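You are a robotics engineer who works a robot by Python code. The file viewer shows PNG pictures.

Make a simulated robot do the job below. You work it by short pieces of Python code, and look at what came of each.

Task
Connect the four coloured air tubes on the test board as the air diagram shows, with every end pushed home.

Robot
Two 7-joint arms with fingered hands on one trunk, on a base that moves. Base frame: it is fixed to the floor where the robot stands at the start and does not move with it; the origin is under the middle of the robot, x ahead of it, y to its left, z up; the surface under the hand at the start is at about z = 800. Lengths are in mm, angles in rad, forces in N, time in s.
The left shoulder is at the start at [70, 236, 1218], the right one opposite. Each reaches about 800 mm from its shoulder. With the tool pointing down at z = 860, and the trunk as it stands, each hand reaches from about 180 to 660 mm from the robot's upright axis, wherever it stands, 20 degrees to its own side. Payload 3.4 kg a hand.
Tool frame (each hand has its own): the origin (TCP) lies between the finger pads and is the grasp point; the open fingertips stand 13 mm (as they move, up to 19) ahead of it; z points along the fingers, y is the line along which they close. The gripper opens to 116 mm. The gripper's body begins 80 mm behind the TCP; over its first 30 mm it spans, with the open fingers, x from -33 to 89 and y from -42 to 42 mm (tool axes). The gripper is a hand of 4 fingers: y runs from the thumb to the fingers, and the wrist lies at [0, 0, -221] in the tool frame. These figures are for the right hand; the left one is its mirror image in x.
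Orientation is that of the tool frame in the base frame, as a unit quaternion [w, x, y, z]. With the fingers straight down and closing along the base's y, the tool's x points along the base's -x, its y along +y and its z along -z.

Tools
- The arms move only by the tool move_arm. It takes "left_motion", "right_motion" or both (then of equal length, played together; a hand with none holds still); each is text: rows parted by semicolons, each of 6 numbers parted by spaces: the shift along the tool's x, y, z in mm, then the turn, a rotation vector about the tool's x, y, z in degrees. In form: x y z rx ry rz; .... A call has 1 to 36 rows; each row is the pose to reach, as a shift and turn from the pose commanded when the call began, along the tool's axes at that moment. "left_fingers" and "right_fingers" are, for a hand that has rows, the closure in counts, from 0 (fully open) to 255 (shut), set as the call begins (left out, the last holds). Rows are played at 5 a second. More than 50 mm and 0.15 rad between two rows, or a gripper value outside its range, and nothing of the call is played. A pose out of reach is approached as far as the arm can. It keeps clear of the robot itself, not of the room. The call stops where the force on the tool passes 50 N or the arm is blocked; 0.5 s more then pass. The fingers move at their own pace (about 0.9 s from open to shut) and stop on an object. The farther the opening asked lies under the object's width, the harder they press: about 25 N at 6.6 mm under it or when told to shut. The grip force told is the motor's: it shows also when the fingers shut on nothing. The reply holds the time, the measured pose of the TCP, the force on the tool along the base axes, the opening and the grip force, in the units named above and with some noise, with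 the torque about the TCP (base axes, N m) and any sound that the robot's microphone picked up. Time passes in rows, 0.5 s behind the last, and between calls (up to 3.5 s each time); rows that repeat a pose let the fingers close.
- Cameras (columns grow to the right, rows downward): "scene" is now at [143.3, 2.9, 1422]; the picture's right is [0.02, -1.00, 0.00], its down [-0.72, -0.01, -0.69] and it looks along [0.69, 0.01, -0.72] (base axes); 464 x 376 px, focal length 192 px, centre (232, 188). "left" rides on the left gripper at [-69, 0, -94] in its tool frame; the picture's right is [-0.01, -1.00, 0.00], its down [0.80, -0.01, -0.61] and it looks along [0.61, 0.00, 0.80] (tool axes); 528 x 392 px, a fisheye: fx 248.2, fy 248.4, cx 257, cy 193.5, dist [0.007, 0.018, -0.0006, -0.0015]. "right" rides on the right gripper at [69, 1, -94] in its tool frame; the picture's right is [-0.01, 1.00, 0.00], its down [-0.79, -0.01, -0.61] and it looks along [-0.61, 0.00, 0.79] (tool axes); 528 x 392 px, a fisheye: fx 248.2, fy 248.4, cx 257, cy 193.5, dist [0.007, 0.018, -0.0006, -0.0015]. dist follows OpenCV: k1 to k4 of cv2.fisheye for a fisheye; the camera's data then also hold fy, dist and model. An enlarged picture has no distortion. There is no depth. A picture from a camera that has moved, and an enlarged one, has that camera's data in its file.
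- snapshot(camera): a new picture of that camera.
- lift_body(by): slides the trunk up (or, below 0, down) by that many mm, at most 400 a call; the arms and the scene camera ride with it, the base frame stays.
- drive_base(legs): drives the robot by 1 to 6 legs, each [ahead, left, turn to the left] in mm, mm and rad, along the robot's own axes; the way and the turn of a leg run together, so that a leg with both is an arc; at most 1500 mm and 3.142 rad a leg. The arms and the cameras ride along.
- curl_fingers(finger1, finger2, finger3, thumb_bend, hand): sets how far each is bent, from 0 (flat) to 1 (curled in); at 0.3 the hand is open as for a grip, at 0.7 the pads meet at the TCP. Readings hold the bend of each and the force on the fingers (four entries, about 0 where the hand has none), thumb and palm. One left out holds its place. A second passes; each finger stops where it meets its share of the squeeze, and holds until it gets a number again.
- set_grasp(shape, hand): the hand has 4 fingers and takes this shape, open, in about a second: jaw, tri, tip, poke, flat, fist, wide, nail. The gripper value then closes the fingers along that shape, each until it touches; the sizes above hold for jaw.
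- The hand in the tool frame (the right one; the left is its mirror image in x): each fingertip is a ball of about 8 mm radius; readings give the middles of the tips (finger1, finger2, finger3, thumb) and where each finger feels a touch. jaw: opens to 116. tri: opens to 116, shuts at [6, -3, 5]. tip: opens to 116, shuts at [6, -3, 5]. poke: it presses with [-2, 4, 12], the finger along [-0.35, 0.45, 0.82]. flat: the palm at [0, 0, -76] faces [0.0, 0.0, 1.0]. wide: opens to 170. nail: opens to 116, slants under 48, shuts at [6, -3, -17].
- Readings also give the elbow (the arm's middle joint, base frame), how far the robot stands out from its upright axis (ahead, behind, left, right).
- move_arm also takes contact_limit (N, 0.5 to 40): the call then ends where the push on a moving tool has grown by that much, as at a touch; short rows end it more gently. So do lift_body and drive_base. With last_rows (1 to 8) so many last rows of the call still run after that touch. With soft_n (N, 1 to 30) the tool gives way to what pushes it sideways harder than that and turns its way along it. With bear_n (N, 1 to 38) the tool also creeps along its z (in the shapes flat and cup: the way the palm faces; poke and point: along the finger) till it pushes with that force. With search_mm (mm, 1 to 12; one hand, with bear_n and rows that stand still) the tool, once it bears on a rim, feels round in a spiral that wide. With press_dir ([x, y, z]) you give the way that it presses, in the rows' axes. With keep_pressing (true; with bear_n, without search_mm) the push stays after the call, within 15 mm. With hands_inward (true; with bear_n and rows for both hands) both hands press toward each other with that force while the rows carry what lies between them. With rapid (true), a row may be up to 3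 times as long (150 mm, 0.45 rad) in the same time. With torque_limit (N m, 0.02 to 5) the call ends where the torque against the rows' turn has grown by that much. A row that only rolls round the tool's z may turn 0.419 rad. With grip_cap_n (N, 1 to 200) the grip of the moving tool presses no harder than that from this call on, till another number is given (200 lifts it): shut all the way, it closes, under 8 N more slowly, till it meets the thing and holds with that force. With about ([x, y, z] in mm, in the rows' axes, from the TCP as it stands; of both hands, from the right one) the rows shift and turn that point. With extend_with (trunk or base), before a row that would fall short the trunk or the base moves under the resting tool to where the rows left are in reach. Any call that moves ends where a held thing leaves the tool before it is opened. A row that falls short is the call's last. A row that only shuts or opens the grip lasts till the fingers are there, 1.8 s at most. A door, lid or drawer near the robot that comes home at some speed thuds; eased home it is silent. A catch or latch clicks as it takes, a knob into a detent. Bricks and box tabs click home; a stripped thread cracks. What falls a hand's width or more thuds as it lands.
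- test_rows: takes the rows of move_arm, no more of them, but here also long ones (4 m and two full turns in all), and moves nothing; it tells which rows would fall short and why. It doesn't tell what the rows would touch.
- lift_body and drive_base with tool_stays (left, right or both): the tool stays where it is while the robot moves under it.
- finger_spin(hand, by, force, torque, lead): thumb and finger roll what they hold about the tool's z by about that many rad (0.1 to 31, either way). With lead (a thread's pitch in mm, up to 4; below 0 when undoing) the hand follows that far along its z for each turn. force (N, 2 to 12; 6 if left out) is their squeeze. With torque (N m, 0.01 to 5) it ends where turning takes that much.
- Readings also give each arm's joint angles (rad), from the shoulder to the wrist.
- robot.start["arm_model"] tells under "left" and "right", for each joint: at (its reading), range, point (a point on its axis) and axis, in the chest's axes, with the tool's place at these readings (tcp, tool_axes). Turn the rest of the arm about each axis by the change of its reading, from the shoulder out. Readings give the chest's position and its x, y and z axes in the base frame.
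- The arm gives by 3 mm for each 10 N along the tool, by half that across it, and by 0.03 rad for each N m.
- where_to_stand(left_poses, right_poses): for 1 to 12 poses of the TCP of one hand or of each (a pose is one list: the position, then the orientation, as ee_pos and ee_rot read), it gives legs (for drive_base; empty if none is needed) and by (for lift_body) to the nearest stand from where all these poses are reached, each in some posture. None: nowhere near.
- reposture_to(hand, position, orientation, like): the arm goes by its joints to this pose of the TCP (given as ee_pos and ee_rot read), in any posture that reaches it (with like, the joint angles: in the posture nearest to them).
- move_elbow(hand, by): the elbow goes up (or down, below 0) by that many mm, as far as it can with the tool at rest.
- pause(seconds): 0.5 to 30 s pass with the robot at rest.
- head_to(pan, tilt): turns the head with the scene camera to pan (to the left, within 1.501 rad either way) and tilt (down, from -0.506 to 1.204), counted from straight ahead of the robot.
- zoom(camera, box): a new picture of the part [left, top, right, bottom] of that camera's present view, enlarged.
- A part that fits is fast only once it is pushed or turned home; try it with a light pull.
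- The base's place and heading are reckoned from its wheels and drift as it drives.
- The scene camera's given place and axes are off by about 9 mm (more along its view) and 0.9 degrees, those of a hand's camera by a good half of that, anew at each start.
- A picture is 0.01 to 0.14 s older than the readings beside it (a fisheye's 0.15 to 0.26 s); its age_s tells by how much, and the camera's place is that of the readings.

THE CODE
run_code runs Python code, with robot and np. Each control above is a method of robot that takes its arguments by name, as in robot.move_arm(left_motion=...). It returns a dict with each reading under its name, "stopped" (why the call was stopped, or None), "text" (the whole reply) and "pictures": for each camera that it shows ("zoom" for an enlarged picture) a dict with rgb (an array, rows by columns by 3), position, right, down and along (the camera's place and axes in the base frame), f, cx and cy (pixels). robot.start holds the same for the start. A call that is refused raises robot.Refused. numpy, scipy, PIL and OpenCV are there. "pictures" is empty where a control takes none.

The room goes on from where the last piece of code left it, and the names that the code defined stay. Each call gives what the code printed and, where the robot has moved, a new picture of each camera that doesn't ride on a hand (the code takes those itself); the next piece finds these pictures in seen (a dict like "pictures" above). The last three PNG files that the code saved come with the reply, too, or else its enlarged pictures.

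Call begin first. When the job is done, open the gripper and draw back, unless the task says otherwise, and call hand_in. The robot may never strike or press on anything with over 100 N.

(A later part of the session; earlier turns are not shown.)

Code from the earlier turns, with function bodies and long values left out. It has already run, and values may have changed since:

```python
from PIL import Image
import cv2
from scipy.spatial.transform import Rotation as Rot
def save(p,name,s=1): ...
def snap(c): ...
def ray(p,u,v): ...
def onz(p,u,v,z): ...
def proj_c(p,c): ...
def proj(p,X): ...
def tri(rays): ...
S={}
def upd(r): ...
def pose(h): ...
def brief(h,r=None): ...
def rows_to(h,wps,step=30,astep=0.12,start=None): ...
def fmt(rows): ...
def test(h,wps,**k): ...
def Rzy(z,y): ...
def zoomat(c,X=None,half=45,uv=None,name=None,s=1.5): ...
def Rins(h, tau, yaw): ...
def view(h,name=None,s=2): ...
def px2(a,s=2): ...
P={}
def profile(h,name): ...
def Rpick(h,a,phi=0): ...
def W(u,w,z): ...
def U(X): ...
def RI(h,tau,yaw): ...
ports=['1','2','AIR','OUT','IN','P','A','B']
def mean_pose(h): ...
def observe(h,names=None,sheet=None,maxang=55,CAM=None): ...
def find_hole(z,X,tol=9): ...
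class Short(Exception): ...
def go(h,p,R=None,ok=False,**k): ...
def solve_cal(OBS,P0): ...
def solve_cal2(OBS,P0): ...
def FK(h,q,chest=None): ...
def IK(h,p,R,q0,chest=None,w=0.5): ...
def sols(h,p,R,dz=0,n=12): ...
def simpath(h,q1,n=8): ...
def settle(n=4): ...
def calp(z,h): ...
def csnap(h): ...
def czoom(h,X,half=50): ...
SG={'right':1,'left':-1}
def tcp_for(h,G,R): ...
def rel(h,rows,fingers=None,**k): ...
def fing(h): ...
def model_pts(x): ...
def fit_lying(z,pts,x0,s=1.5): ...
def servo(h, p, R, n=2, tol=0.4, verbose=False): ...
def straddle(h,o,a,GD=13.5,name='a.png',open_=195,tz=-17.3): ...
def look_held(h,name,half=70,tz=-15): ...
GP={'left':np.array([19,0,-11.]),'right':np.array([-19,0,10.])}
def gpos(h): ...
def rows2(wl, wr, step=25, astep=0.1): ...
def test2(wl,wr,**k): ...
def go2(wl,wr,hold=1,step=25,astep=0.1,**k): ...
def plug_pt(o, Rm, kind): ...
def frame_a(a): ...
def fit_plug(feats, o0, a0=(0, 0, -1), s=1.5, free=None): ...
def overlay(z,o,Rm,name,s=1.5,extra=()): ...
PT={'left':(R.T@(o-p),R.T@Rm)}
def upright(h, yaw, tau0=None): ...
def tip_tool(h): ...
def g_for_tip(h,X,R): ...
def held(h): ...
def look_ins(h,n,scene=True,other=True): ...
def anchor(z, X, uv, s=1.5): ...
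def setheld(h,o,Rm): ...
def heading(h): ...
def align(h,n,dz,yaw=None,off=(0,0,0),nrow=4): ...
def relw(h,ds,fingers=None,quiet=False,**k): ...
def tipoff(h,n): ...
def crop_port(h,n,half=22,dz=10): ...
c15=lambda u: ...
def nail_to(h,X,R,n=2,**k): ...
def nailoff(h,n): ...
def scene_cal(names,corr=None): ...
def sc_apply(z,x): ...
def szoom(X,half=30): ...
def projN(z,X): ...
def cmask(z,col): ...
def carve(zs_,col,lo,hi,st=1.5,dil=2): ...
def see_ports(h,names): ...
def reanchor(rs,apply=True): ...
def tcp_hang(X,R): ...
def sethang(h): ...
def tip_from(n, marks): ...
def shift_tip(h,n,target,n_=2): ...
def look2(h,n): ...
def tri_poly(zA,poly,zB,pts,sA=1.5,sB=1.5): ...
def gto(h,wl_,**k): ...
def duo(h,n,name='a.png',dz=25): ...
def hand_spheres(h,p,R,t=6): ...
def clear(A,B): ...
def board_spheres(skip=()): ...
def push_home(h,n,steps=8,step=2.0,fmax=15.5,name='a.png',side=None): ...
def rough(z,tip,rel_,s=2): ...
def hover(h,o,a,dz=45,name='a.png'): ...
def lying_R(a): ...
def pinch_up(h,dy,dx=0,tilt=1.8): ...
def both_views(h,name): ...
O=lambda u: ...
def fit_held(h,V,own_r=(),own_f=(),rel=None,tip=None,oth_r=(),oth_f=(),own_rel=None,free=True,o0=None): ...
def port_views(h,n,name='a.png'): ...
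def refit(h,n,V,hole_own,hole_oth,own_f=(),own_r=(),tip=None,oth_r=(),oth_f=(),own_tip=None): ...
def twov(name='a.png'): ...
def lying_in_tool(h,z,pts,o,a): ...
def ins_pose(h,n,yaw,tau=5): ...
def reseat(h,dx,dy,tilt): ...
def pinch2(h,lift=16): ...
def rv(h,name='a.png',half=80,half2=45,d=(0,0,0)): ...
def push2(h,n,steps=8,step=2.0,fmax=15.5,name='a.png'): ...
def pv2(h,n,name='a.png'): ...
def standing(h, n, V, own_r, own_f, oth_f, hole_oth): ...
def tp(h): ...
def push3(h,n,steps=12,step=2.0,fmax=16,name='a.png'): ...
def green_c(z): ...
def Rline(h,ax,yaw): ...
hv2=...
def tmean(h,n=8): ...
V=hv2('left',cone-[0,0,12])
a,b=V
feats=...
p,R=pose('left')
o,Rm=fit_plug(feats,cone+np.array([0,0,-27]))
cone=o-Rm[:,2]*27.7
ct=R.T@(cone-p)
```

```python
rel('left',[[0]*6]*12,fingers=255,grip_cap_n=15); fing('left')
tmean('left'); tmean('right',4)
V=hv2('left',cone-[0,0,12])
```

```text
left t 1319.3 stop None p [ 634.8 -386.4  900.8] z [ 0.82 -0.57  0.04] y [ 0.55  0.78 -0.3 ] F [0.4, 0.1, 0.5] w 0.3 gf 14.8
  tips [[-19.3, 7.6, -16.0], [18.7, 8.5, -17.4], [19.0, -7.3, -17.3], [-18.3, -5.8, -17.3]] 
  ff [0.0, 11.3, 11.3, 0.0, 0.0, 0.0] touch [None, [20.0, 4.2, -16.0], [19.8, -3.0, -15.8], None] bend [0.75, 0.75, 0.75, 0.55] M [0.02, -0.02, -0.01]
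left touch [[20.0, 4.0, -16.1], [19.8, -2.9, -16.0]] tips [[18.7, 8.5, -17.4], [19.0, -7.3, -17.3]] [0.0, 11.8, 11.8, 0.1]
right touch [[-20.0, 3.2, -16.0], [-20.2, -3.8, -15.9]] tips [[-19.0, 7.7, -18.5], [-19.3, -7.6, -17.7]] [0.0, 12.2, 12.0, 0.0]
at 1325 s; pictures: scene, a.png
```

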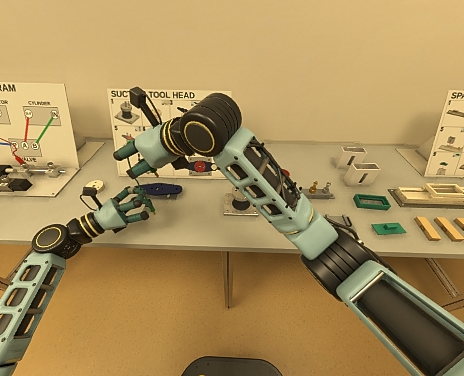

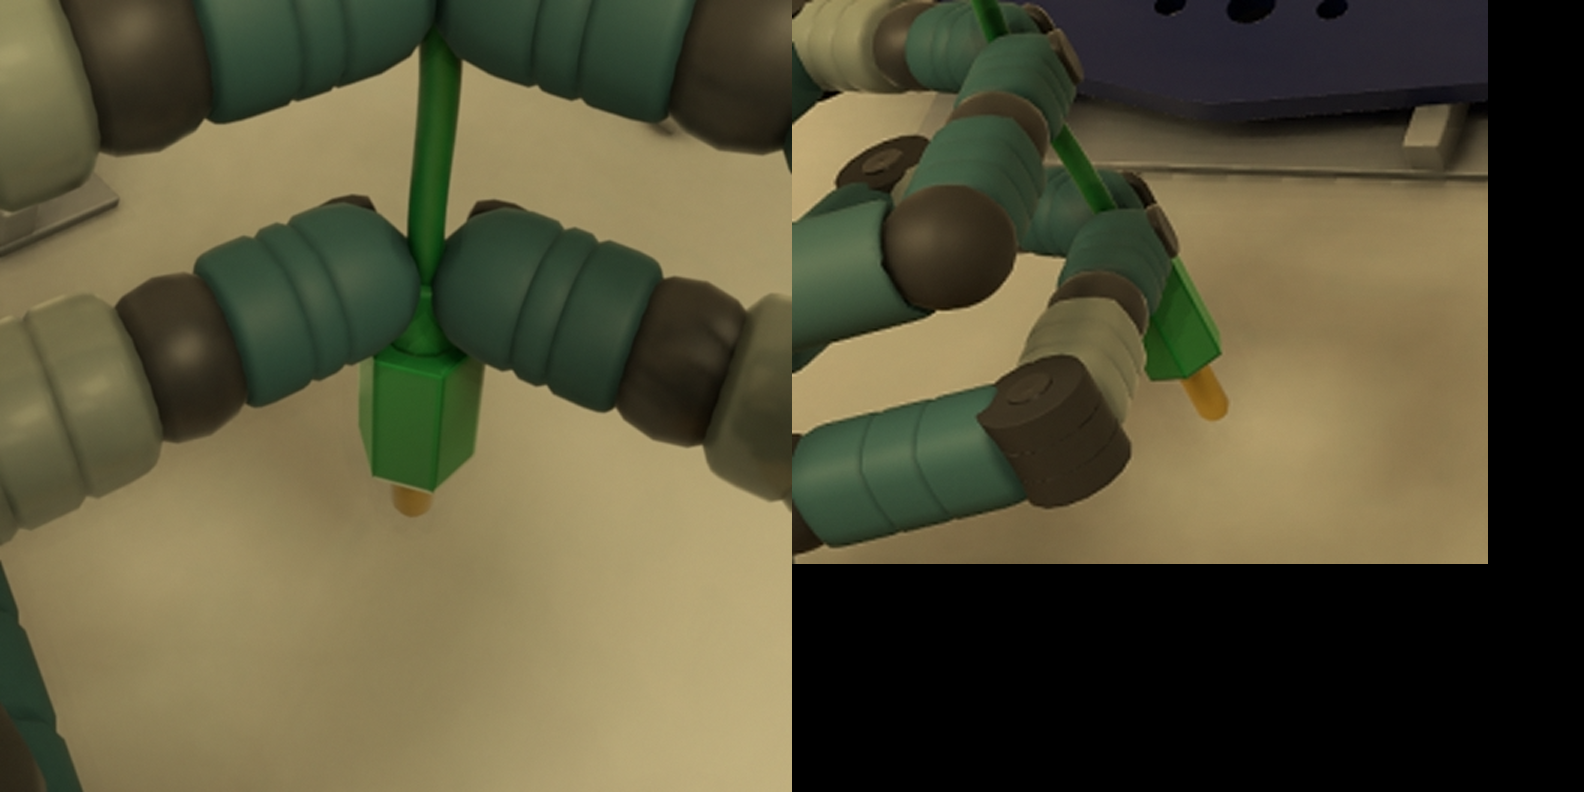

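```python
RP={'left':np.array([-19,0,-17.5]),'right':np.array([19,0,-17.5])}
def chk(wl,wr,n=6):
    cur={h:(gpos(h),pose(h)[1]) for h in GP}
    for a,b in zip(wl,wr):
        nx={'left':a,'right':b}
        for t in np.linspace(0,1,n)[1:]:
            q={}
            for h in GP:
                X=cur[h][0]*(1-t)+nx[h][0]*t; R=cur[h][1]@Rot.from_rotvec(Rot.from_matrix(cur[h][1].T@nx[h][1]).as_rotvec()*t).as_matrix()
                q[h]=(X-R@GP[h],R)
            d=np.linalg.norm((q['left'][0]+q['left'][1]@RP['left'])-(q['right'][0]+q['right'][1]@RP['right']))
            print('  rear dist %.0f'%d,clear(hand_spheres('left',*q['left']),hand_spheres('right',*q['right'])))
        cur=nx; print()
wl=[(W(505,-475,905),RI('left',8,-50)),(W(490,-470,950),RI('left',12,-52)),(W(480,-480,990),RI('left',15,-55))]
wr=[(W(498,-585,1030),RI('right',26,64)),(W(490,-620,1010),RI('right',20,60)),(W(480,-645,990),RI('right',15,58))]
chk(wl,wr)
```

```text
  rear dist 164 (97.6, 'up-k', 'lo-')
  rear dist 159 (96.3, 'up-k', 'lo-')
  rear dist 156 (95.8, 'up-k', 'lo-')
  rear dist 153 (96.2, 'up-k', 'lo-')
  rear dist 152 (97.0, 'up-k', 'lo-k')

  rear dist 147 (91.5, 'up-k', 'lo-k')
  rear dist 144 (87.9, 'up-k', 'lo-k')
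  rear dist 143 (86.5, 'up-k', 'lo-k')
  rear dist 143 (87.2, 'up-k', 'lo-k')
  rear dist 145 (90.0, 'up-k', 'lo-k')

  rear dist 144 (90.3, 'up-k', 'up-k')
  rear dist 143 (88.8, 'up-k', 'up-k')
  rear dist 144 (88.7, 'up-k', 'up-k')
  rear dist 146 (90.1, 'up-k', 'up-k')
  rear dist 149 (92.9, 'up-k', 'up-k')
at 1325 s; pictures: none, as the robot has not moved
```

```python
if test2(wl,wr,step=10,astep=0.05):
    go2(wl,wr,step=10,astep=0.05)
    tmean('left',4); tmean('right',4)
    save(szoom((gpos('left')+gpos('right'))/2+[0,0,20],50),'a.png',1.5)
```

```text
18 rows
every row is in reach
left G [ 482.03 -478.87  988.23] q [-0.225, 0.956, 0.471, 2.065, 2.023, -1.028, 0.709] F [0.6, 0.3, -0.5] ff [0.0, 12.1, 12.3, 0.0] elb [  85.47 -299.88  950.9 ]
right G [ 479.22 -645.11  992.18] q [0.55, 0.124, -0.766, 2.084, 0.52, -1.016, 1.667] F [0.2, -0.2, -0.1] ff [0.0, 11.7, 11.4, 0.0] elb [  259.62 -1018.05   876.5 ]
left touch [[20.0, 4.1, -15.8], [20.2, -3.0, -16.2]] tips [[18.7, 8.5, -17.4], [19.0, -7.3, -17.3]] [0.0, 12.3, 12.7, 0.1]
right touch [[-20.7, 3.0, -14.2], [-20.8, -3.3, -13.6]] tips [[-19.0, 7.2, -18.2], [-19.2, -7.5, -17.4]] [0.1, 13.5, 11.5, 0.0]
at 1334 s; pictures: scene, a.png
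```

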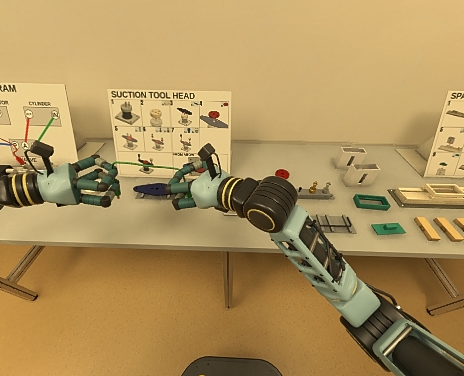

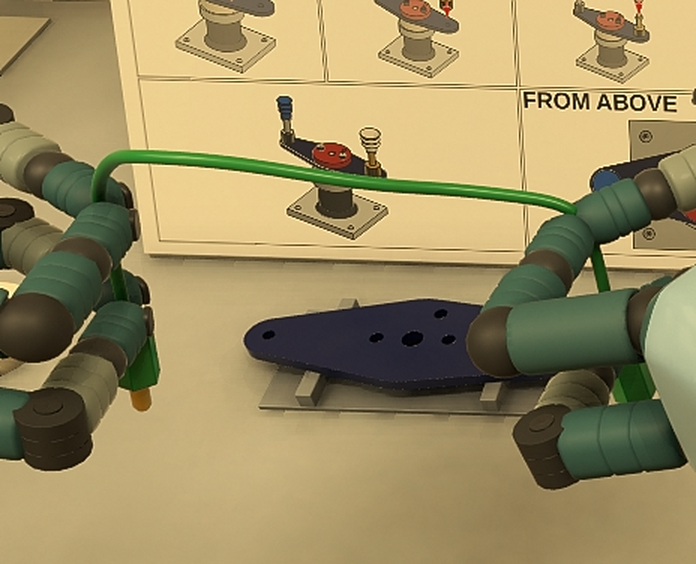

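```python
VR=both_views('right','a.png'); VL=both_views('left','b.png'); tmean('right',4)
```

```text
right touch [[-21.3, 3.0, -13.0], [-20.9, -3.1, -13.0]] tips [[-19.3, 7.5, -18.2], [-19.1, -7.5, -17.3]] [0.0, 13.5, 11.8, 0.1]
at 1336 s; pictures: scene, a.png, b.png
```

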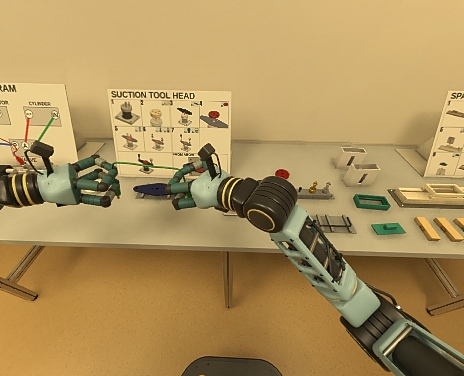

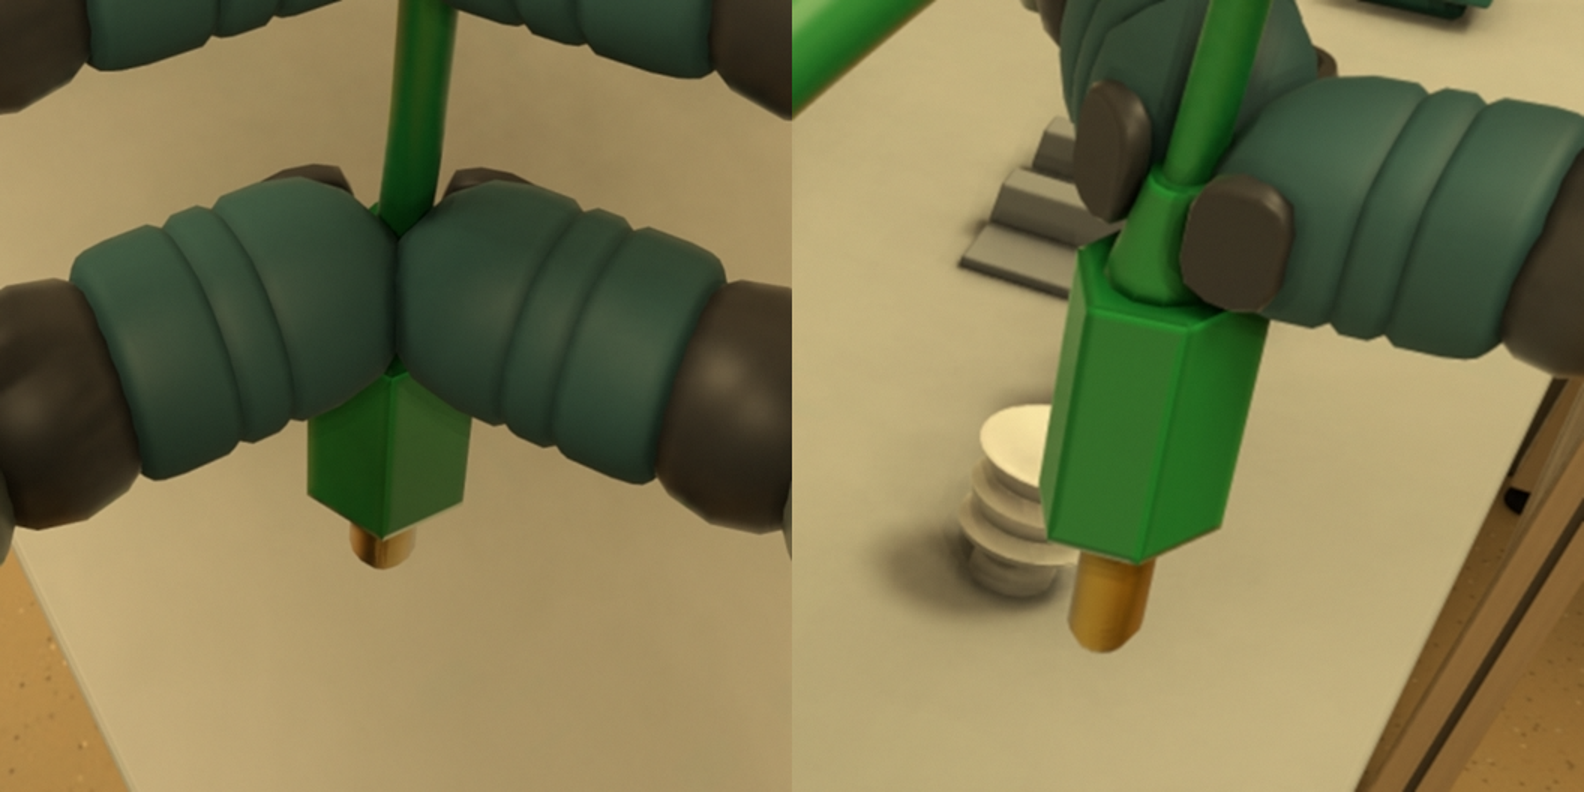

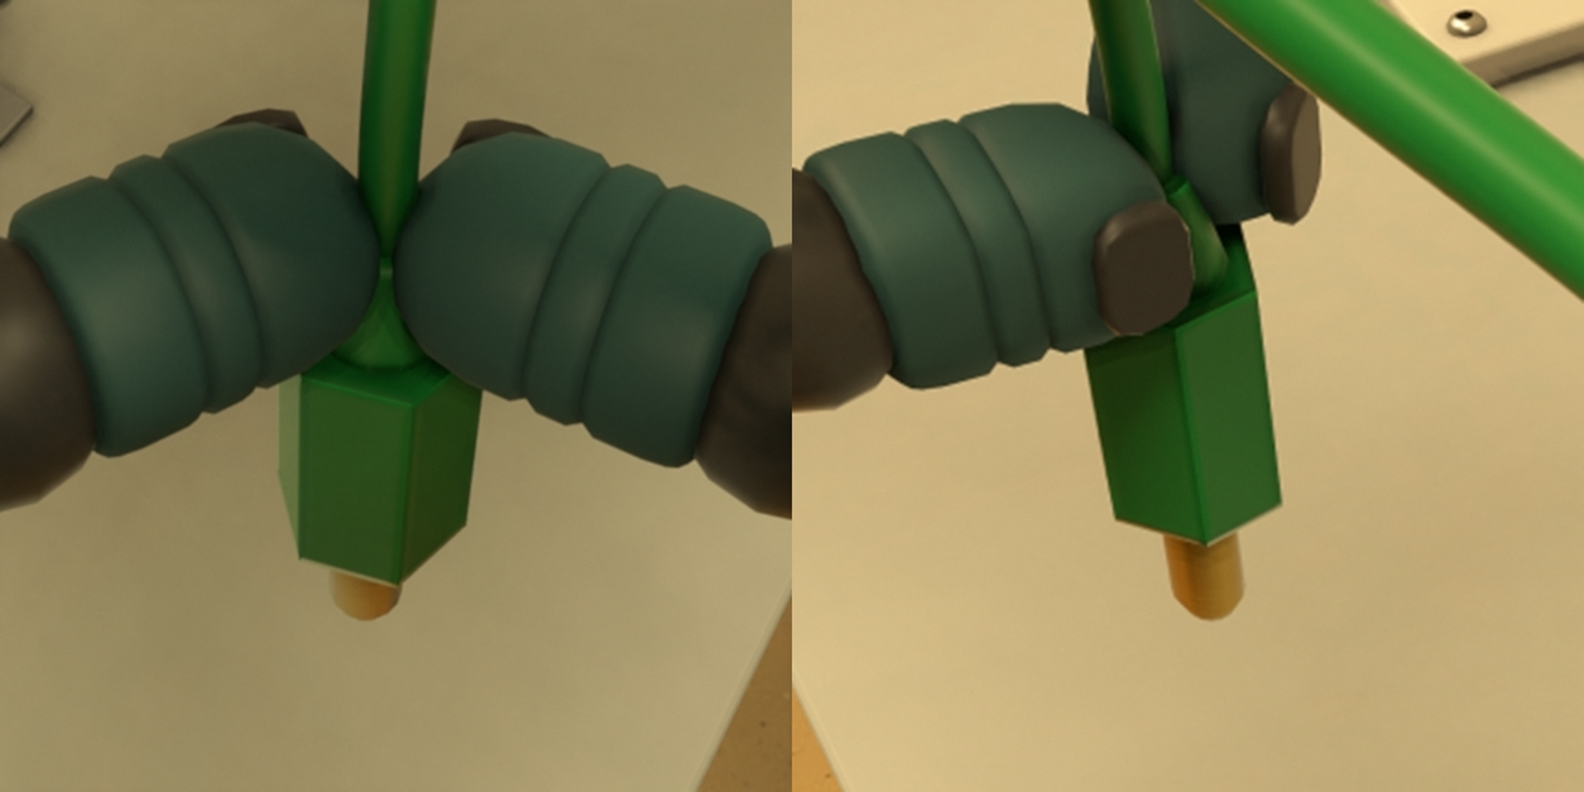

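```python
fit_held('right',VR,own_r=[(391,378)],own_f=[(308,494),(385,540),(463,501)],tip=(1104,632),oth_r=[(1079,249),(1086,307),(1189,326)],oth_f=[(1048,540),(1140,563),(1222,526)])
fit_held('left',VL,own_r=[(302,380),(414,406)],own_f=[(279,470),(299,557),(400,585),(466,524)],tip=(1209,598),oth_r=[(1175,329),(1255,291)],oth_f=[(1115,517),(1206,546),(1282,503)])
for i in range(3): tmean('right',8)
tmean('left',4)
VR=both_views('right','a.png')
```

```text
fit res [2.6 0.9 0.8 1.7 1.4 1.7 0.7 0.6 0.2 0.5 1.7] view off [ 0.72 -0.77  0.3 ] tip [ 475.53 -648.25  949.64] axis [-0.17 -0.18 -0.97] tilt 14.4
in tool [-47.13  -0.58 -11.21] [-1.   -0.04  0.02]
cone in tool [-19.46   0.63 -11.76]
fit res [3.5 2.1 2.5 1.2 2.  0.6 1.3 1.9 1.  1.  1.2 2.7] view off [-1.47  1.64  0.19] tip [ 478.69 -471.95  946.11] axis [-0.13  0.21 -0.97] tilt 14.2
in tool [ 47.47   0.82 -14.02] [1.   0.01 0.01]
cone in tool [ 19.77   0.59 -14.4 ]
right touch [[-21.0, 2.6, -13.1], [-21.3, -3.2, -13.0]] tips [[-19.3, 7.5, -18.2], [-19.1, -7.5, -17.3]] [0.0, 13.6, 11.9, 0.0]
right touch [[-20.7, 3.2, -13.0], [-21.1, -3.0, -13.1]] tips [[-19.3, 7.5, -18.2], [-19.1, -7.5, -17.3]] [0.0, 13.6, 12.0, 0.0]
right touch [[-21.2, 3.2, -13.0], [-21.1, -3.0, -13.0]] tips [[-19.3, 7.5, -18.2], [-19.1, -7.5, -17.3]] [0.1, 13.6, 11.9, 0.1]
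left touch [[19.8, 3.9, -15.8], [19.9, -2.7, -16.1]] tips [[18.7, 8.5, -17.4], [18.8, -8.1, -18.2]] [0.0, 12.5, 13.2, 0.1]
at 1350 s; pictures: scene, a.png
```

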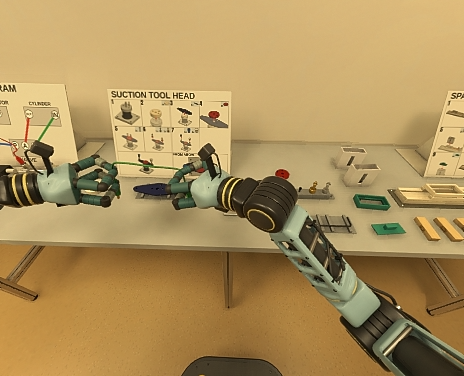

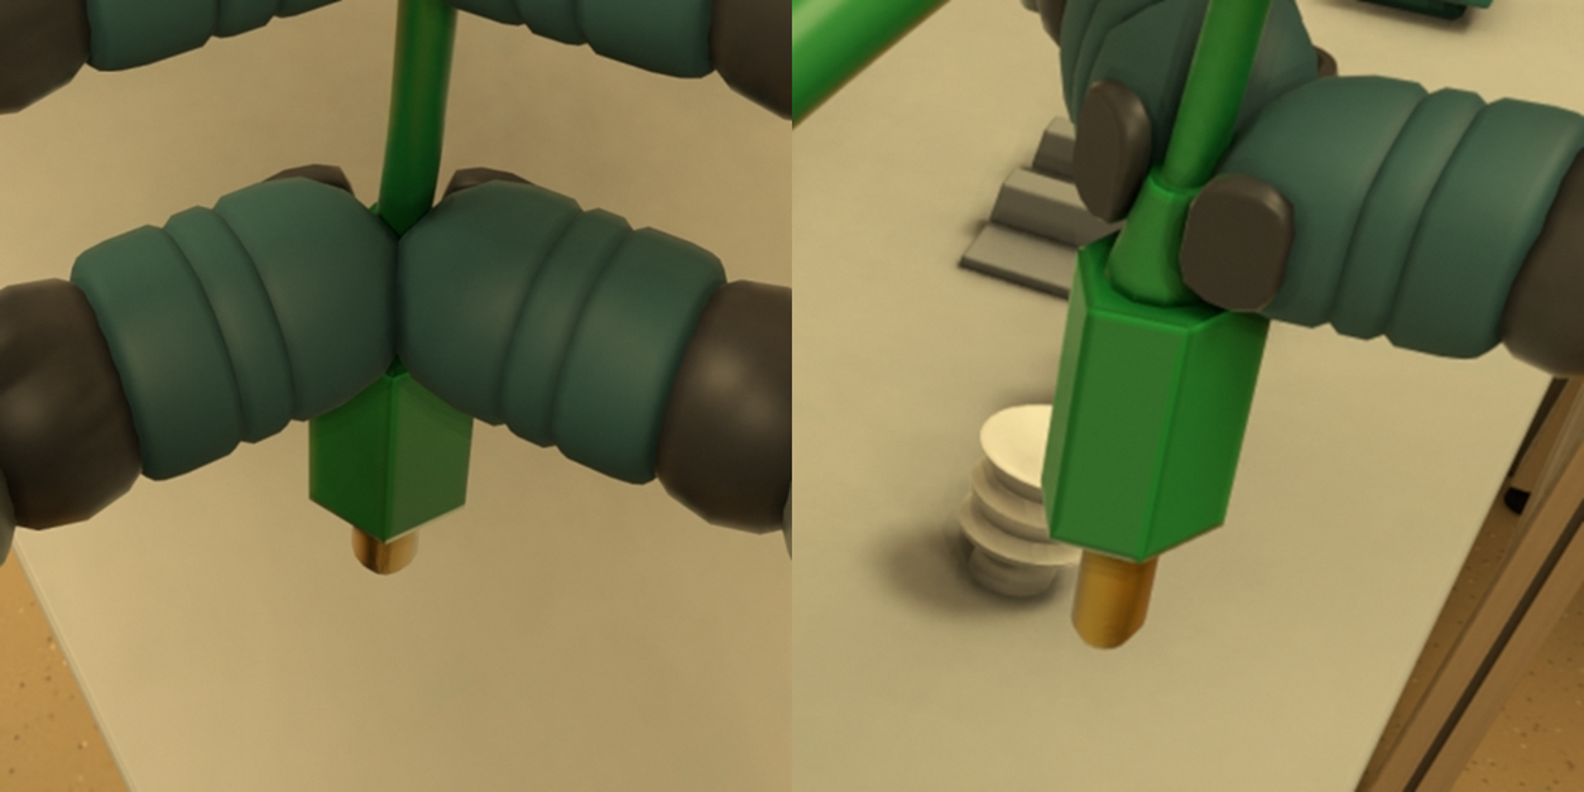

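```python
wl=[(W(465,-600,990),RI('left',15,-55))]; wr=[(W(465,-755,990),RI('right',15,55))]
chk(wl,wr,3)
if test2(wl,wr,step=12,astep=0.05):
    go2(wl,wr,step=12,astep=0.05)
    tmean('left',2); tmean('right',2)
    r=upd(robot.drive_base(legs=[[25,680,0]])); print(r['stopped'],S['robot x, y, heading'],U(np.array(S['chest position'])))
    tmean('left',2); tmean('right',2)
    print(U(gpos('left')),U(gpos('right')))
    Image.fromarray(np.hstack([csnap('left')['rgb'],csnap('right')['rgb']]).astype(np.uint8)).resize((1584,588),Image.BICUBIC).save('a.png')
```

```text
rear dist 144 (87.2, 'up-k', 'up-k')
  rear dist 139 (80.1, 'up-k', 'up-k')

11 rows
every row is in reach
left G [ 462.29 -601.74  992.13] q [-0.15, 1.134, 0.161, 2.374, 1.724, -0.623, 1.107] F [-1.0, -0.6, -0.1] ff [0.1, 10.9, 10.7, 0.0] elb [ 107.04 -281.07  980.3 ]
right G [ 466.38 -754.62  989.46] q [0.377, 0.443, -0.543, 2.365, 0.714, -1.002, 1.637] F [0.0, 0.0, -0.3] ff [0.0, 14.2, 12.3, 0.1] elb [  214.12 -1106.5    871.  ]
left touch [[20.0, 4.0, -14.5], [20.0, -3.2, -16.0]] tips [[18.7, 8.5, -17.4], [18.8, -8.1, -18.2]] [0.0, 10.9, 10.6, 0.0]
right touch [[-21.2, 3.2, -12.2], [-21.6, -3.0, -13.1]] tips [[-19.3, 7.5, -18.2], [-19.1, -7.5, -17.3]] [0.1, 14.6, 12.6, 0.0]
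None [66.1, -56.3, 0.224] [  54.45  -72.16 1096.6 ]
left touch [[20.0, 3.6, -15.3], [20.1, -2.9, -15.6]] tips [[19.1, 8.0, -17.2], [18.8, -8.1, -18.2]] [0.0, 11.4, 11.7, 0.1]
right touch [[-21.8, 2.6, -11.8], [-22.0, -2.9, -12.0]] tips [[-19.3, 7.5, -18.2], [-19.1, -7.5, -17.3]] [0.0, 14.7, 12.9, 0.0]
[488.91  97.4  991.74] [493.21 -57.47 988.22]
at 1371 s; pictures: scene, a.png
```

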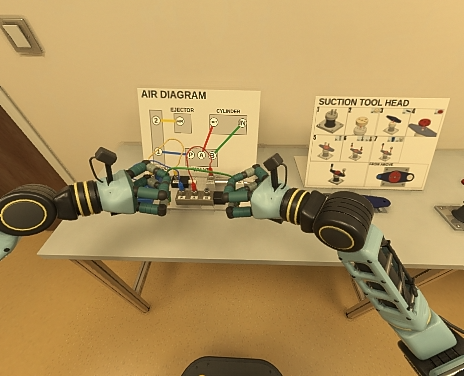

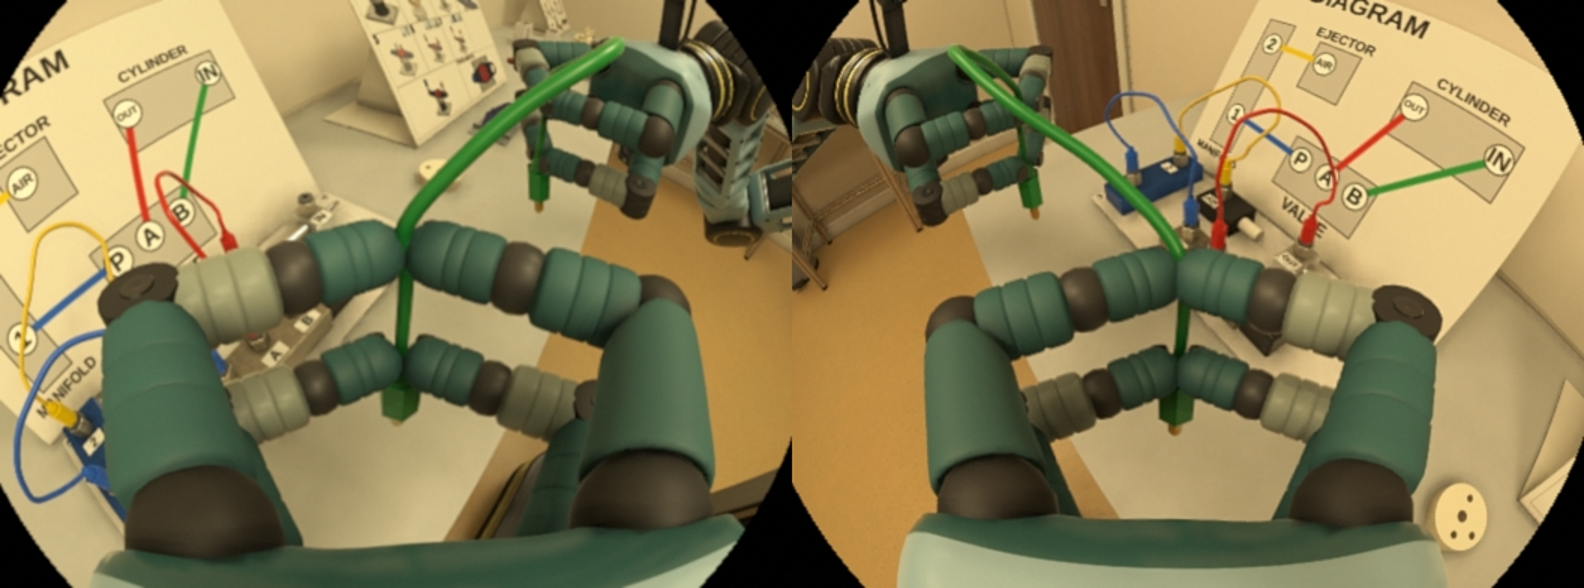

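```python
VR=both_views('right','a.png'); tmean('right',4)
ims=[]
for h,n in(('left','IN'),('right','B'),('left','B'),('right','IN')):
    z=czoom(h,P[n],half=40); im=np.asarray(z['rgb']).astype(np.uint8).copy(); uv=proj(z,P[n]); cv2.circle(im,(int(uv[0]),int(uv[1])),5,(255,0,255),1); ims.append(im); globals()['Z_'+h+n]=z
Image.fromarray(np.vstack([np.hstack(ims[:2]),np.hstack(ims[2:])])).save('b.png'); print(ims[0].shape)
z=szoom(P['B']+W(30,-30,0),35); im=np.asarray(z['rgb']).astype(np.uint8).copy()
for n in ports:
    uv=proj(z,P[n]); cv2.circle(im,(int(uv[0]),int(uv[1])),3,(255,0,255),1)
Image.fromarray(cv2.resize(im,None,fx=2,fy=2,interpolation=cv2.INTER_CUBIC)).save('c.png')
```

```text
right touch [[-22.1, 3.0, -12.2], [-21.8, -3.0, -11.7]] tips [[-19.3, 7.5, -18.2], [-19.1, -7.5, -17.3]] [0.0, 14.7, 13.0, 0.1]
(528, 528, 3)
at 1373 s; pictures: scene, a.png, b.png, c.png
```

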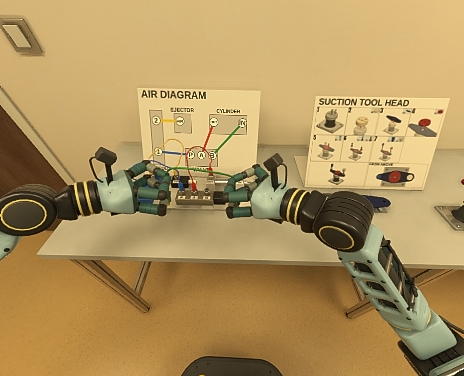

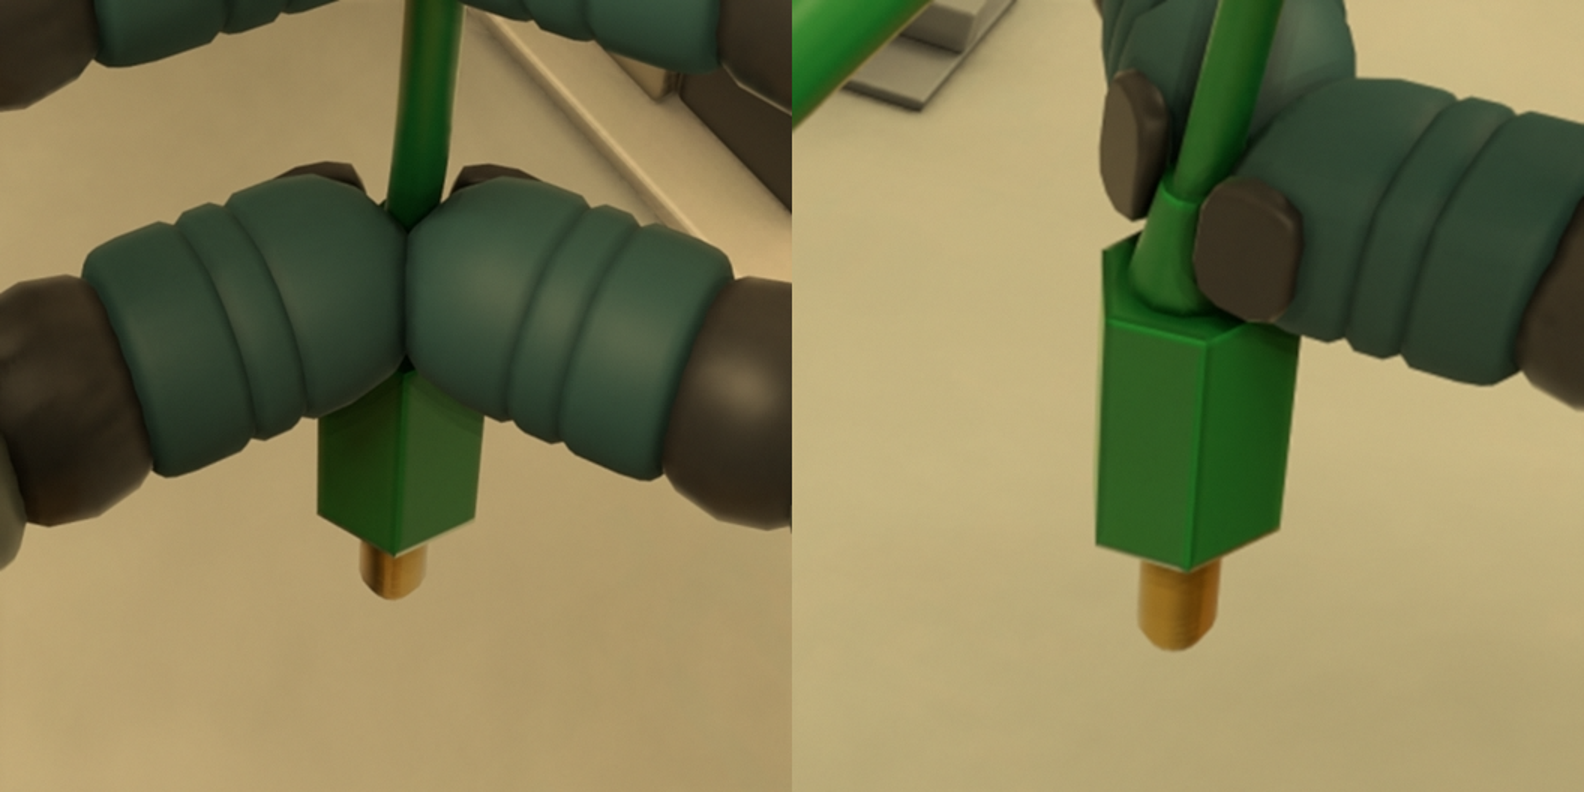

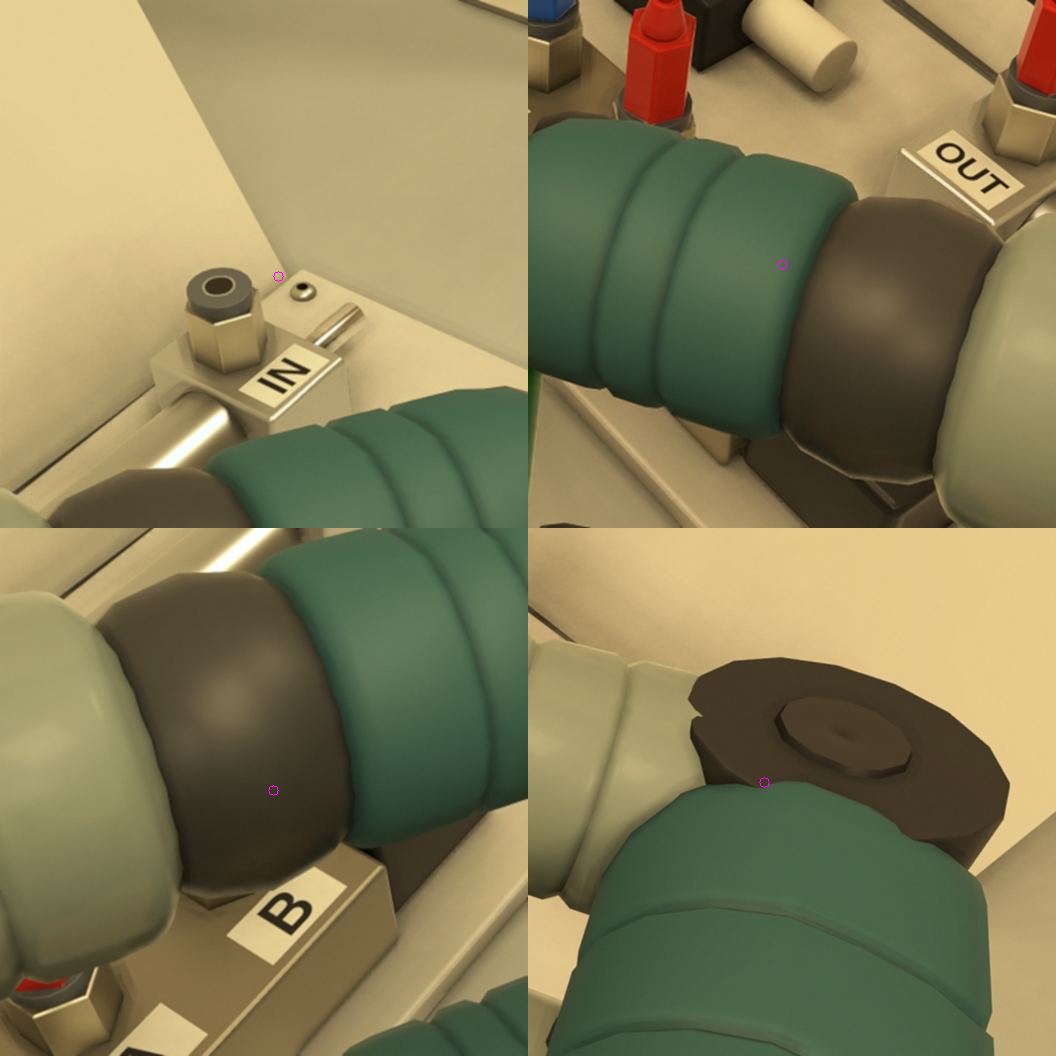

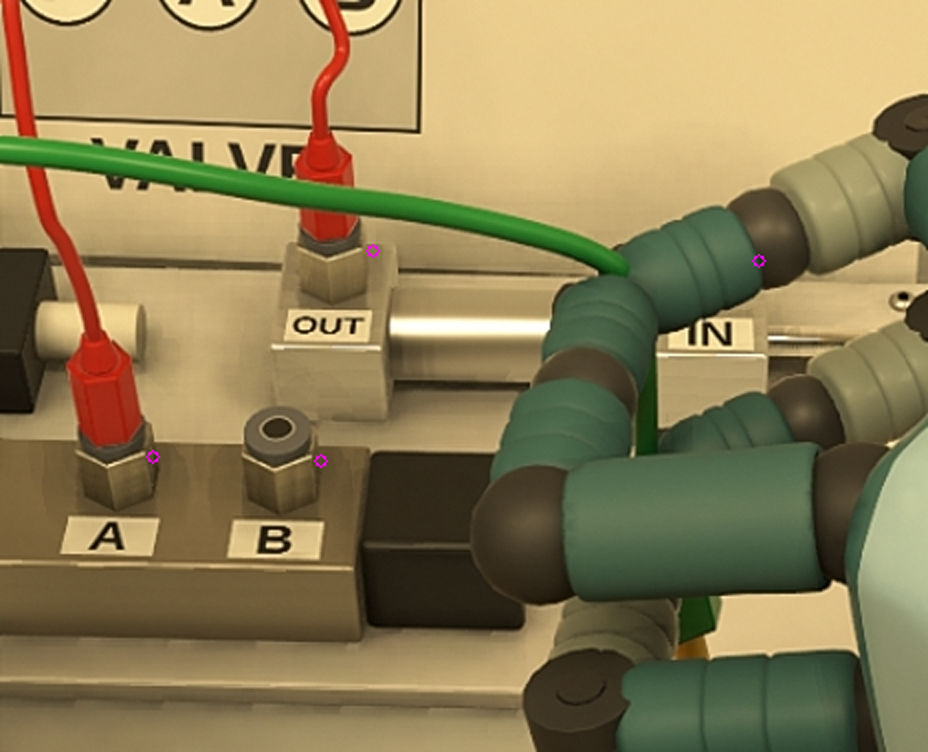

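```python
P_old={n:P[n].copy() for n in P}
T=reanchor([('IN',)+ray(Z_leftIN,219,286),('B',)+ray(z,*px2((276,428),2))])
print({n:U(P[n]).round(1).tolist() for n in ('A','B','OUT','IN')})
fit_held('right',VR,own_r=[(408,372)],own_f=[(318,514),(395,556),(475,518)],tip=(1177,632),oth_r=[(1102,251),(1106,321),(1205,340)],oth_f=[(1096,544),(1188,571),(1280,529)])
print(S['trunk travel left (down, up)'])
```

```text
['IN', 'B'] shift [10.71 12.    0.1 ] deg -0.4597066379411105 res [0. 0.]
{'A': [633.1, 80.0, 856.6], 'B': [633.4, 40.0, 856.5], 'OUT': [708.4, 35.5, 856.3], 'IN': [709.3, -64.6, 855.8]}
fit res [1.3 0.7 0.6 1.4 0.5 2.  0.5 1.3 1.1 0.9 0.7] view off [-0.99 -1.53 -0.23] tip [488.01 -63.21 946.54] axis [-0.22 -0.23 -0.95] tilt 18.4
in tool [-47.1   -0.34 -13.42] [-1.   -0.05 -0.06]
cone in tool [-19.48   1.04 -11.81]
[-603.0, 337.0]
at 1373 s; pictures: none, as the robot has not moved
```

```python
Xc=W(665,60,935)
Za=czoom('left',Xc,half=80); Zb=czoom('right',Xc,half=80); Zc=szoom(Xc,45)
im=np.zeros((528,1584,3),np.uint8); im[:,:528]=Za['rgb']; im[:,528:1056]=Zb['rgb']; c=np.asarray(Zc['rgb']); im[:c.shape[0],1056:1056+c.shape[1]]=c
Image.fromarray(im).save('a.png')
```

```text
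at 1373 s; pictures: a.png
```

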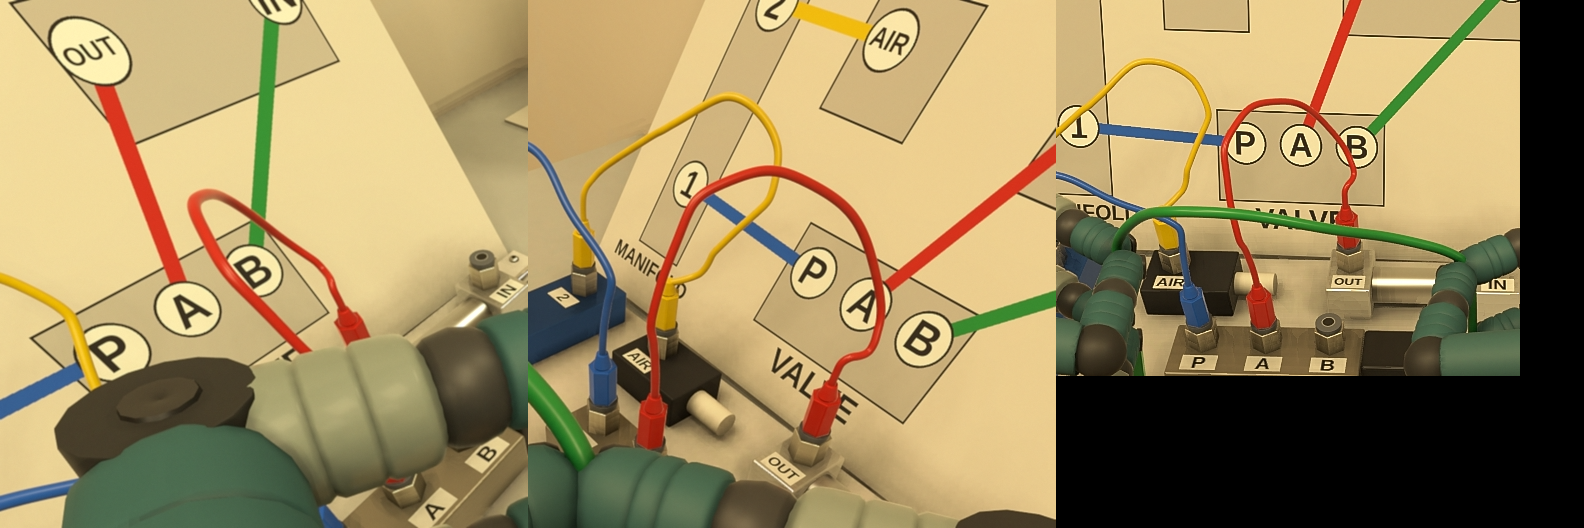

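```python
polyB=[(656-528,398),(655-528,360),(651-528,325),(660-528,285),(676-528,240),(690-528,202),(725-528,180),(772-528,169),(815-528,186),(850-528,212),(872-528,255),(882-528,305),(873-528,348),(845-528,360),(832-528,378)]
ptsC=[(1256-1056,288),(1242-1056,248),(1233-1056,220),(1227-1056,185),(1224-1056,148),(1235-1056,120),(1255-1056,104),(1282-1056,100),(1308-1056,109),(1335-1056,135),(1349-1056,157),(1354-1056,176),(1346-1056,190),(1346-1056,205)]
redp=tri_poly(Zb,polyB,Zc,ptsC,1,1)
im=np.asarray(Za['rgb']).astype(np.uint8).copy()
for X in redp:
    uv=proj(Za,X); cv2.circle(im,(int(uv[0]),int(uv[1])),3,(0,0,255),1)
Image.fromarray(im).save('a.png')
```

```text
(200, 288) -> [128. 395.] [634.43  81.11 882.5 ] res 0.1 right tool [-71.4   35.88 197.65]
(186, 248) -> [124. 336.] [630.54  83.33 917.9 ] res 0.0 right tool [-37.28  31.49 188.18]
(177, 220) -> [130. 295.] [634.42  86.52 935.48] res 0.1 right tool [-19.05  32.88 188.35]
(171, 185) -> [145. 248.] [642.66  88.69 953.45] res 0.1 right tool [ -0.03  38.41 190.03]
(168, 148) -> [169. 197.] [653.87  89.93 970.47] res 0.0 right tool [ 18.31  46.92 192.88]
(179, 120) -> [215. 176.] [675.97  87.85 973.73] res 0.0 right tool [ 24.24  66.22 202.67]
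(199, 104) -> [263. 177.] [698.35  81.33 969.72] res 0.0 right tool [ 22.25  88.27 210.97]
(226, 100) -> [322. 212.] [740.23  75.89 944.63] res 0.3 right tool [  2.94 125.64 236.35]
(252, 109) -> [308. 201.] [684.16  47.33 976.98] res 0.0 right tool [ 20.02  96.19 174.33]
(279, 135) -> [221. 174.] [ 599.12   16.78 1020.65] res 0.1 right tool [43.43 44.18 91.75]
(293, 157) -> [175. 194.] [ 573.37    6.44 1027.17] res 0.1 right tool [43.79 29.04 67.59]
(298, 176) -> [153. 227.] [ 564.67    3.39 1023.35] res 0.0 right tool [38.2  23.66 61.33]
(290, 190) -> [142. 256.] [ 566.72    8.   1013.61] res 0.0 right tool [30.05 22.66 68.61]
(290, 205) -> [304. 378.] [705.4   35.14 890.2 ] res 0.0 right tool [-63.33 120.4  198.72]
at 1373 s; pictures: a.png
```

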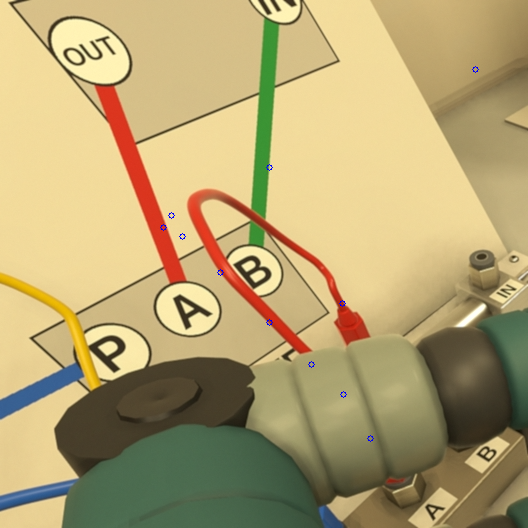

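```python
ptsA=[(215,250),(197,222),(194,203),(208,193),(232,202),(265,224),(300,250),(325,272),(333,292)]
def sub(poly,i,j): return poly[i:j]
r1=tri_poly(Zb,polyB[2:8],Za,ptsA[:3],1,1); r2=tri_poly(Zb,polyB[7:],Za,ptsA[3:],1,1)
RED=[P['A']+[0,0,28],redp[1],redp[2]]+r1+r2+[P['OUT']+[0,0,28]]
def chain(pts,nm,r=2.5):
    out=[]
    for a,b in zip(pts[:-1],pts[1:]):
        for q in np.linspace(a,b,int(np.linalg.norm(b-a)/5)+2): out.append((q,r,nm))
    return out
TUB=chain(RED,'red')+chain([P['P']+[0,0,28],P['P']+W(0,3,75),P['P']+W(-5,35,100)],'blue')
def los(c,X,sph,skip=()):
    a=np.array([s[0] for s in sph if s[2] not in skip]); r=np.array([s[1] for s in sph if s[2] not in skip]); d=X-c; L=np.linalg.norm(d); d=d/L
    t=np.clip((a-c)@d,25,L); return float((np.linalg.norm(a-c-t[:,None]*d,axis=1)-r).min())
def campos(h,p,R): return p+R@np.array([69*SG[h],0,-94.])
BS=board_spheres()+TUB
res=[]
for yr in (30,45,55,62):
    Rr=upright('right',yr); pr=P['IN']+[0,0,2]-Rr@tip_tool('right'); pr2=pr-[0,0,18]
    HR=hand_spheres('right',pr,Rr); cr=clear(hand_spheres('right',pr2,Rr),[s for s in BS if s[2]!='IN'])
    print(yr,'tau',np.degrees(np.arcsin(-Rr[2,2])).round(1),cr)
    for u in (550,565,580):
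      for w in (-70,-50,-30,-10,10):
        for zz in (880,900,930,960):
          for tl in (5,18,30):
            for yl in (-45,-30,-15,0):
                Rl=RI('left',tl,yl); pl=W(u,w,zz)-Rl@GP['left']
                d=np.linalg.norm(pl+Rl@RP['left']-pr2-Rr@RP['right'])
                if d>168: continue
                HL=hand_spheres('left',pl,Rl); c=campos('left',pl,Rl)
                v=min(los(c,P['IN']+[0,0,dz],HL+HR,skip=('cam','brk')) for dz in (0,10))
                if v<2: continue
                c1=clear(HL,HR)[0]
                if c1<15: continue
                c2=clear(HL,BS)[0]
                if c2<12: continue
                dv=U(P['IN']-c); ang=yr-np.degrees(np.arctan2(dv[1],dv[0]))
                res.append((yr,u,w,zz,tl,yl,round(d),round(v,1),c1,c2,round(ang),round(np.degrees(np.arctan2(-dv[2],np.hypot(*dv[:2]))))))
print(len(res))
for r in sorted(res,key=lambda r:-(min(r[7],8)*2+min(r[8],35)/2+min(r[9],25)/2+min(r[10],70)/2))[:25]: print(r)
```

```text
(215, 250) -> [186. 187.] [658.8   86.24 974.79] res 0.1 right tool [ 22.43  53.08 191.59]
(197, 222) -> [223. 174.] [673.96  82.03 977.05] res 0.1 right tool [ 25.93  67.91 196.1 ]
(194, 203) -> [244. 169.] [680.75  77.58 979.01] res 0.2 right tool [ 27.88  76.03 195.85]
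(208, 193) -> [287. 186.] [696.38  67.01 971.91] res 0.1 right tool [ 21.06  94.88 197.98]
(232, 202) -> [329. 225.] [715.1   54.67 954.9 ] res 0.1 right tool [  4.74 117.26 202.97]
(265, 224) -> [348. 274.] [724.37  43.51 934.45] res 0.1 right tool [-16.04 131.21 204.53]
(300, 250) -> [350. 323.] [725.31  34.04 913.96] res 0.1 right tool [-37.71 137.38 202.81]
(325, 272) -> [334. 353.] [716.52  31.24 902.73] res 0.1 right tool [-50.43 131.77 198.6 ]
(333, 292) -> [313. 365.] [709.35  35.15 896.11] res 0.1 right tool [-57.05 123.64 199.4 ]
30 tau -3.3 (34.1, 'lo-', 'cyl')
45 tau -3.3 (34.4, 'lo-', 'cyl')
55 tau -3.3 (29.4, 'lo+k', 'card')
62 tau -3.3 (23.6, 'lo+k', 'card')
199
(55, 565, 10, 880, 5, -45, 155, 8.5, 75.3, 25.2, 88, 27)
(62, 550, -10, 880, 5, -45, 161, 9.1, 79.9, 44.4, 88, 27)
(62, 550, 10, 880, 18, -45, 162, 10.7, 83.0, 37.9, 91, 31)
(62, 550, 10, 880, 18, -30, 161, 9.0, 83.0, 46.6, 88, 31)
(62, 550, 10, 900, 18, -45, 162, 9.0, 81.5, 42.1, 91, 35)
(62, 565, 10, 880, 5, -45, 156, 8.5, 80.0, 25.2, 95, 27)
(62, 565, 10, 880, 5, -30, 156, 8.6, 79.4, 38.4, 90, 27)
(62, 565, 10, 880, 5, -15, 156, 8.4, 78.6, 52.9, 86, 27)
(62, 565, 10, 880, 18, -45, 148, 11.1, 72.0, 25.9, 93, 33)
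(62, 565, 10, 880, 18, -30, 148, 9.4, 71.5, 32.7, 90, 32)
(62, 565, 10, 880, 30, -45, 141, 8.3, 65.9, 26.6, 91, 37)
(62, 565, 10, 900, 18, -45, 149, 9.3, 70.3, 28.1, 93, 36)
(62, 580, -10, 880, 18, -45, 126, 8.3, 48.0, 24.8, 90, 36)
(62, 580, 10, 900, 18, -30, 136, 8.1, 59.3, 24.8, 92, 38)
(62, 550, -10, 880, 5, -30, 161, 7.8, 80.8, 55.6, 84, 27)
(62, 550, 10, 880, 30, -45, 155, 7.8, 77.0, 36.6, 89, 35)
(62, 565, -10, 880, 18, -45, 140, 7.8, 59.6, 34.4, 88, 34)
(62, 565, 10, 900, 18, -30, 149, 7.8, 69.8, 37.3, 90, 36)
(62, 580, 10, 880, 18, -15, 136, 7.8, 58.5, 31.0, 89, 34)
(62, 550, 10, 900, 18, -30, 162, 7.4, 81.6, 50.7, 88, 34)
(62, 565, 10, 880, 30, -30, 141, 7.4, 65.7, 28.2, 90, 37)
(62, 550, -30, 880, 5, -45, 155, 7.3, 71.6, 45.7, 84, 28)
(62, 550, -10, 880, 18, -45, 154, 7.3, 72.2, 46.1, 86, 32)
(62, 565, 10, 880, 18, -15, 148, 7.3, 70.8, 45.3, 87, 32)
(55, 565, 10, 880, 18, -45, 147, 7.0, 67.4, 25.9, 86, 33)
at 1373 s; pictures: none, as the robot has not moved
```

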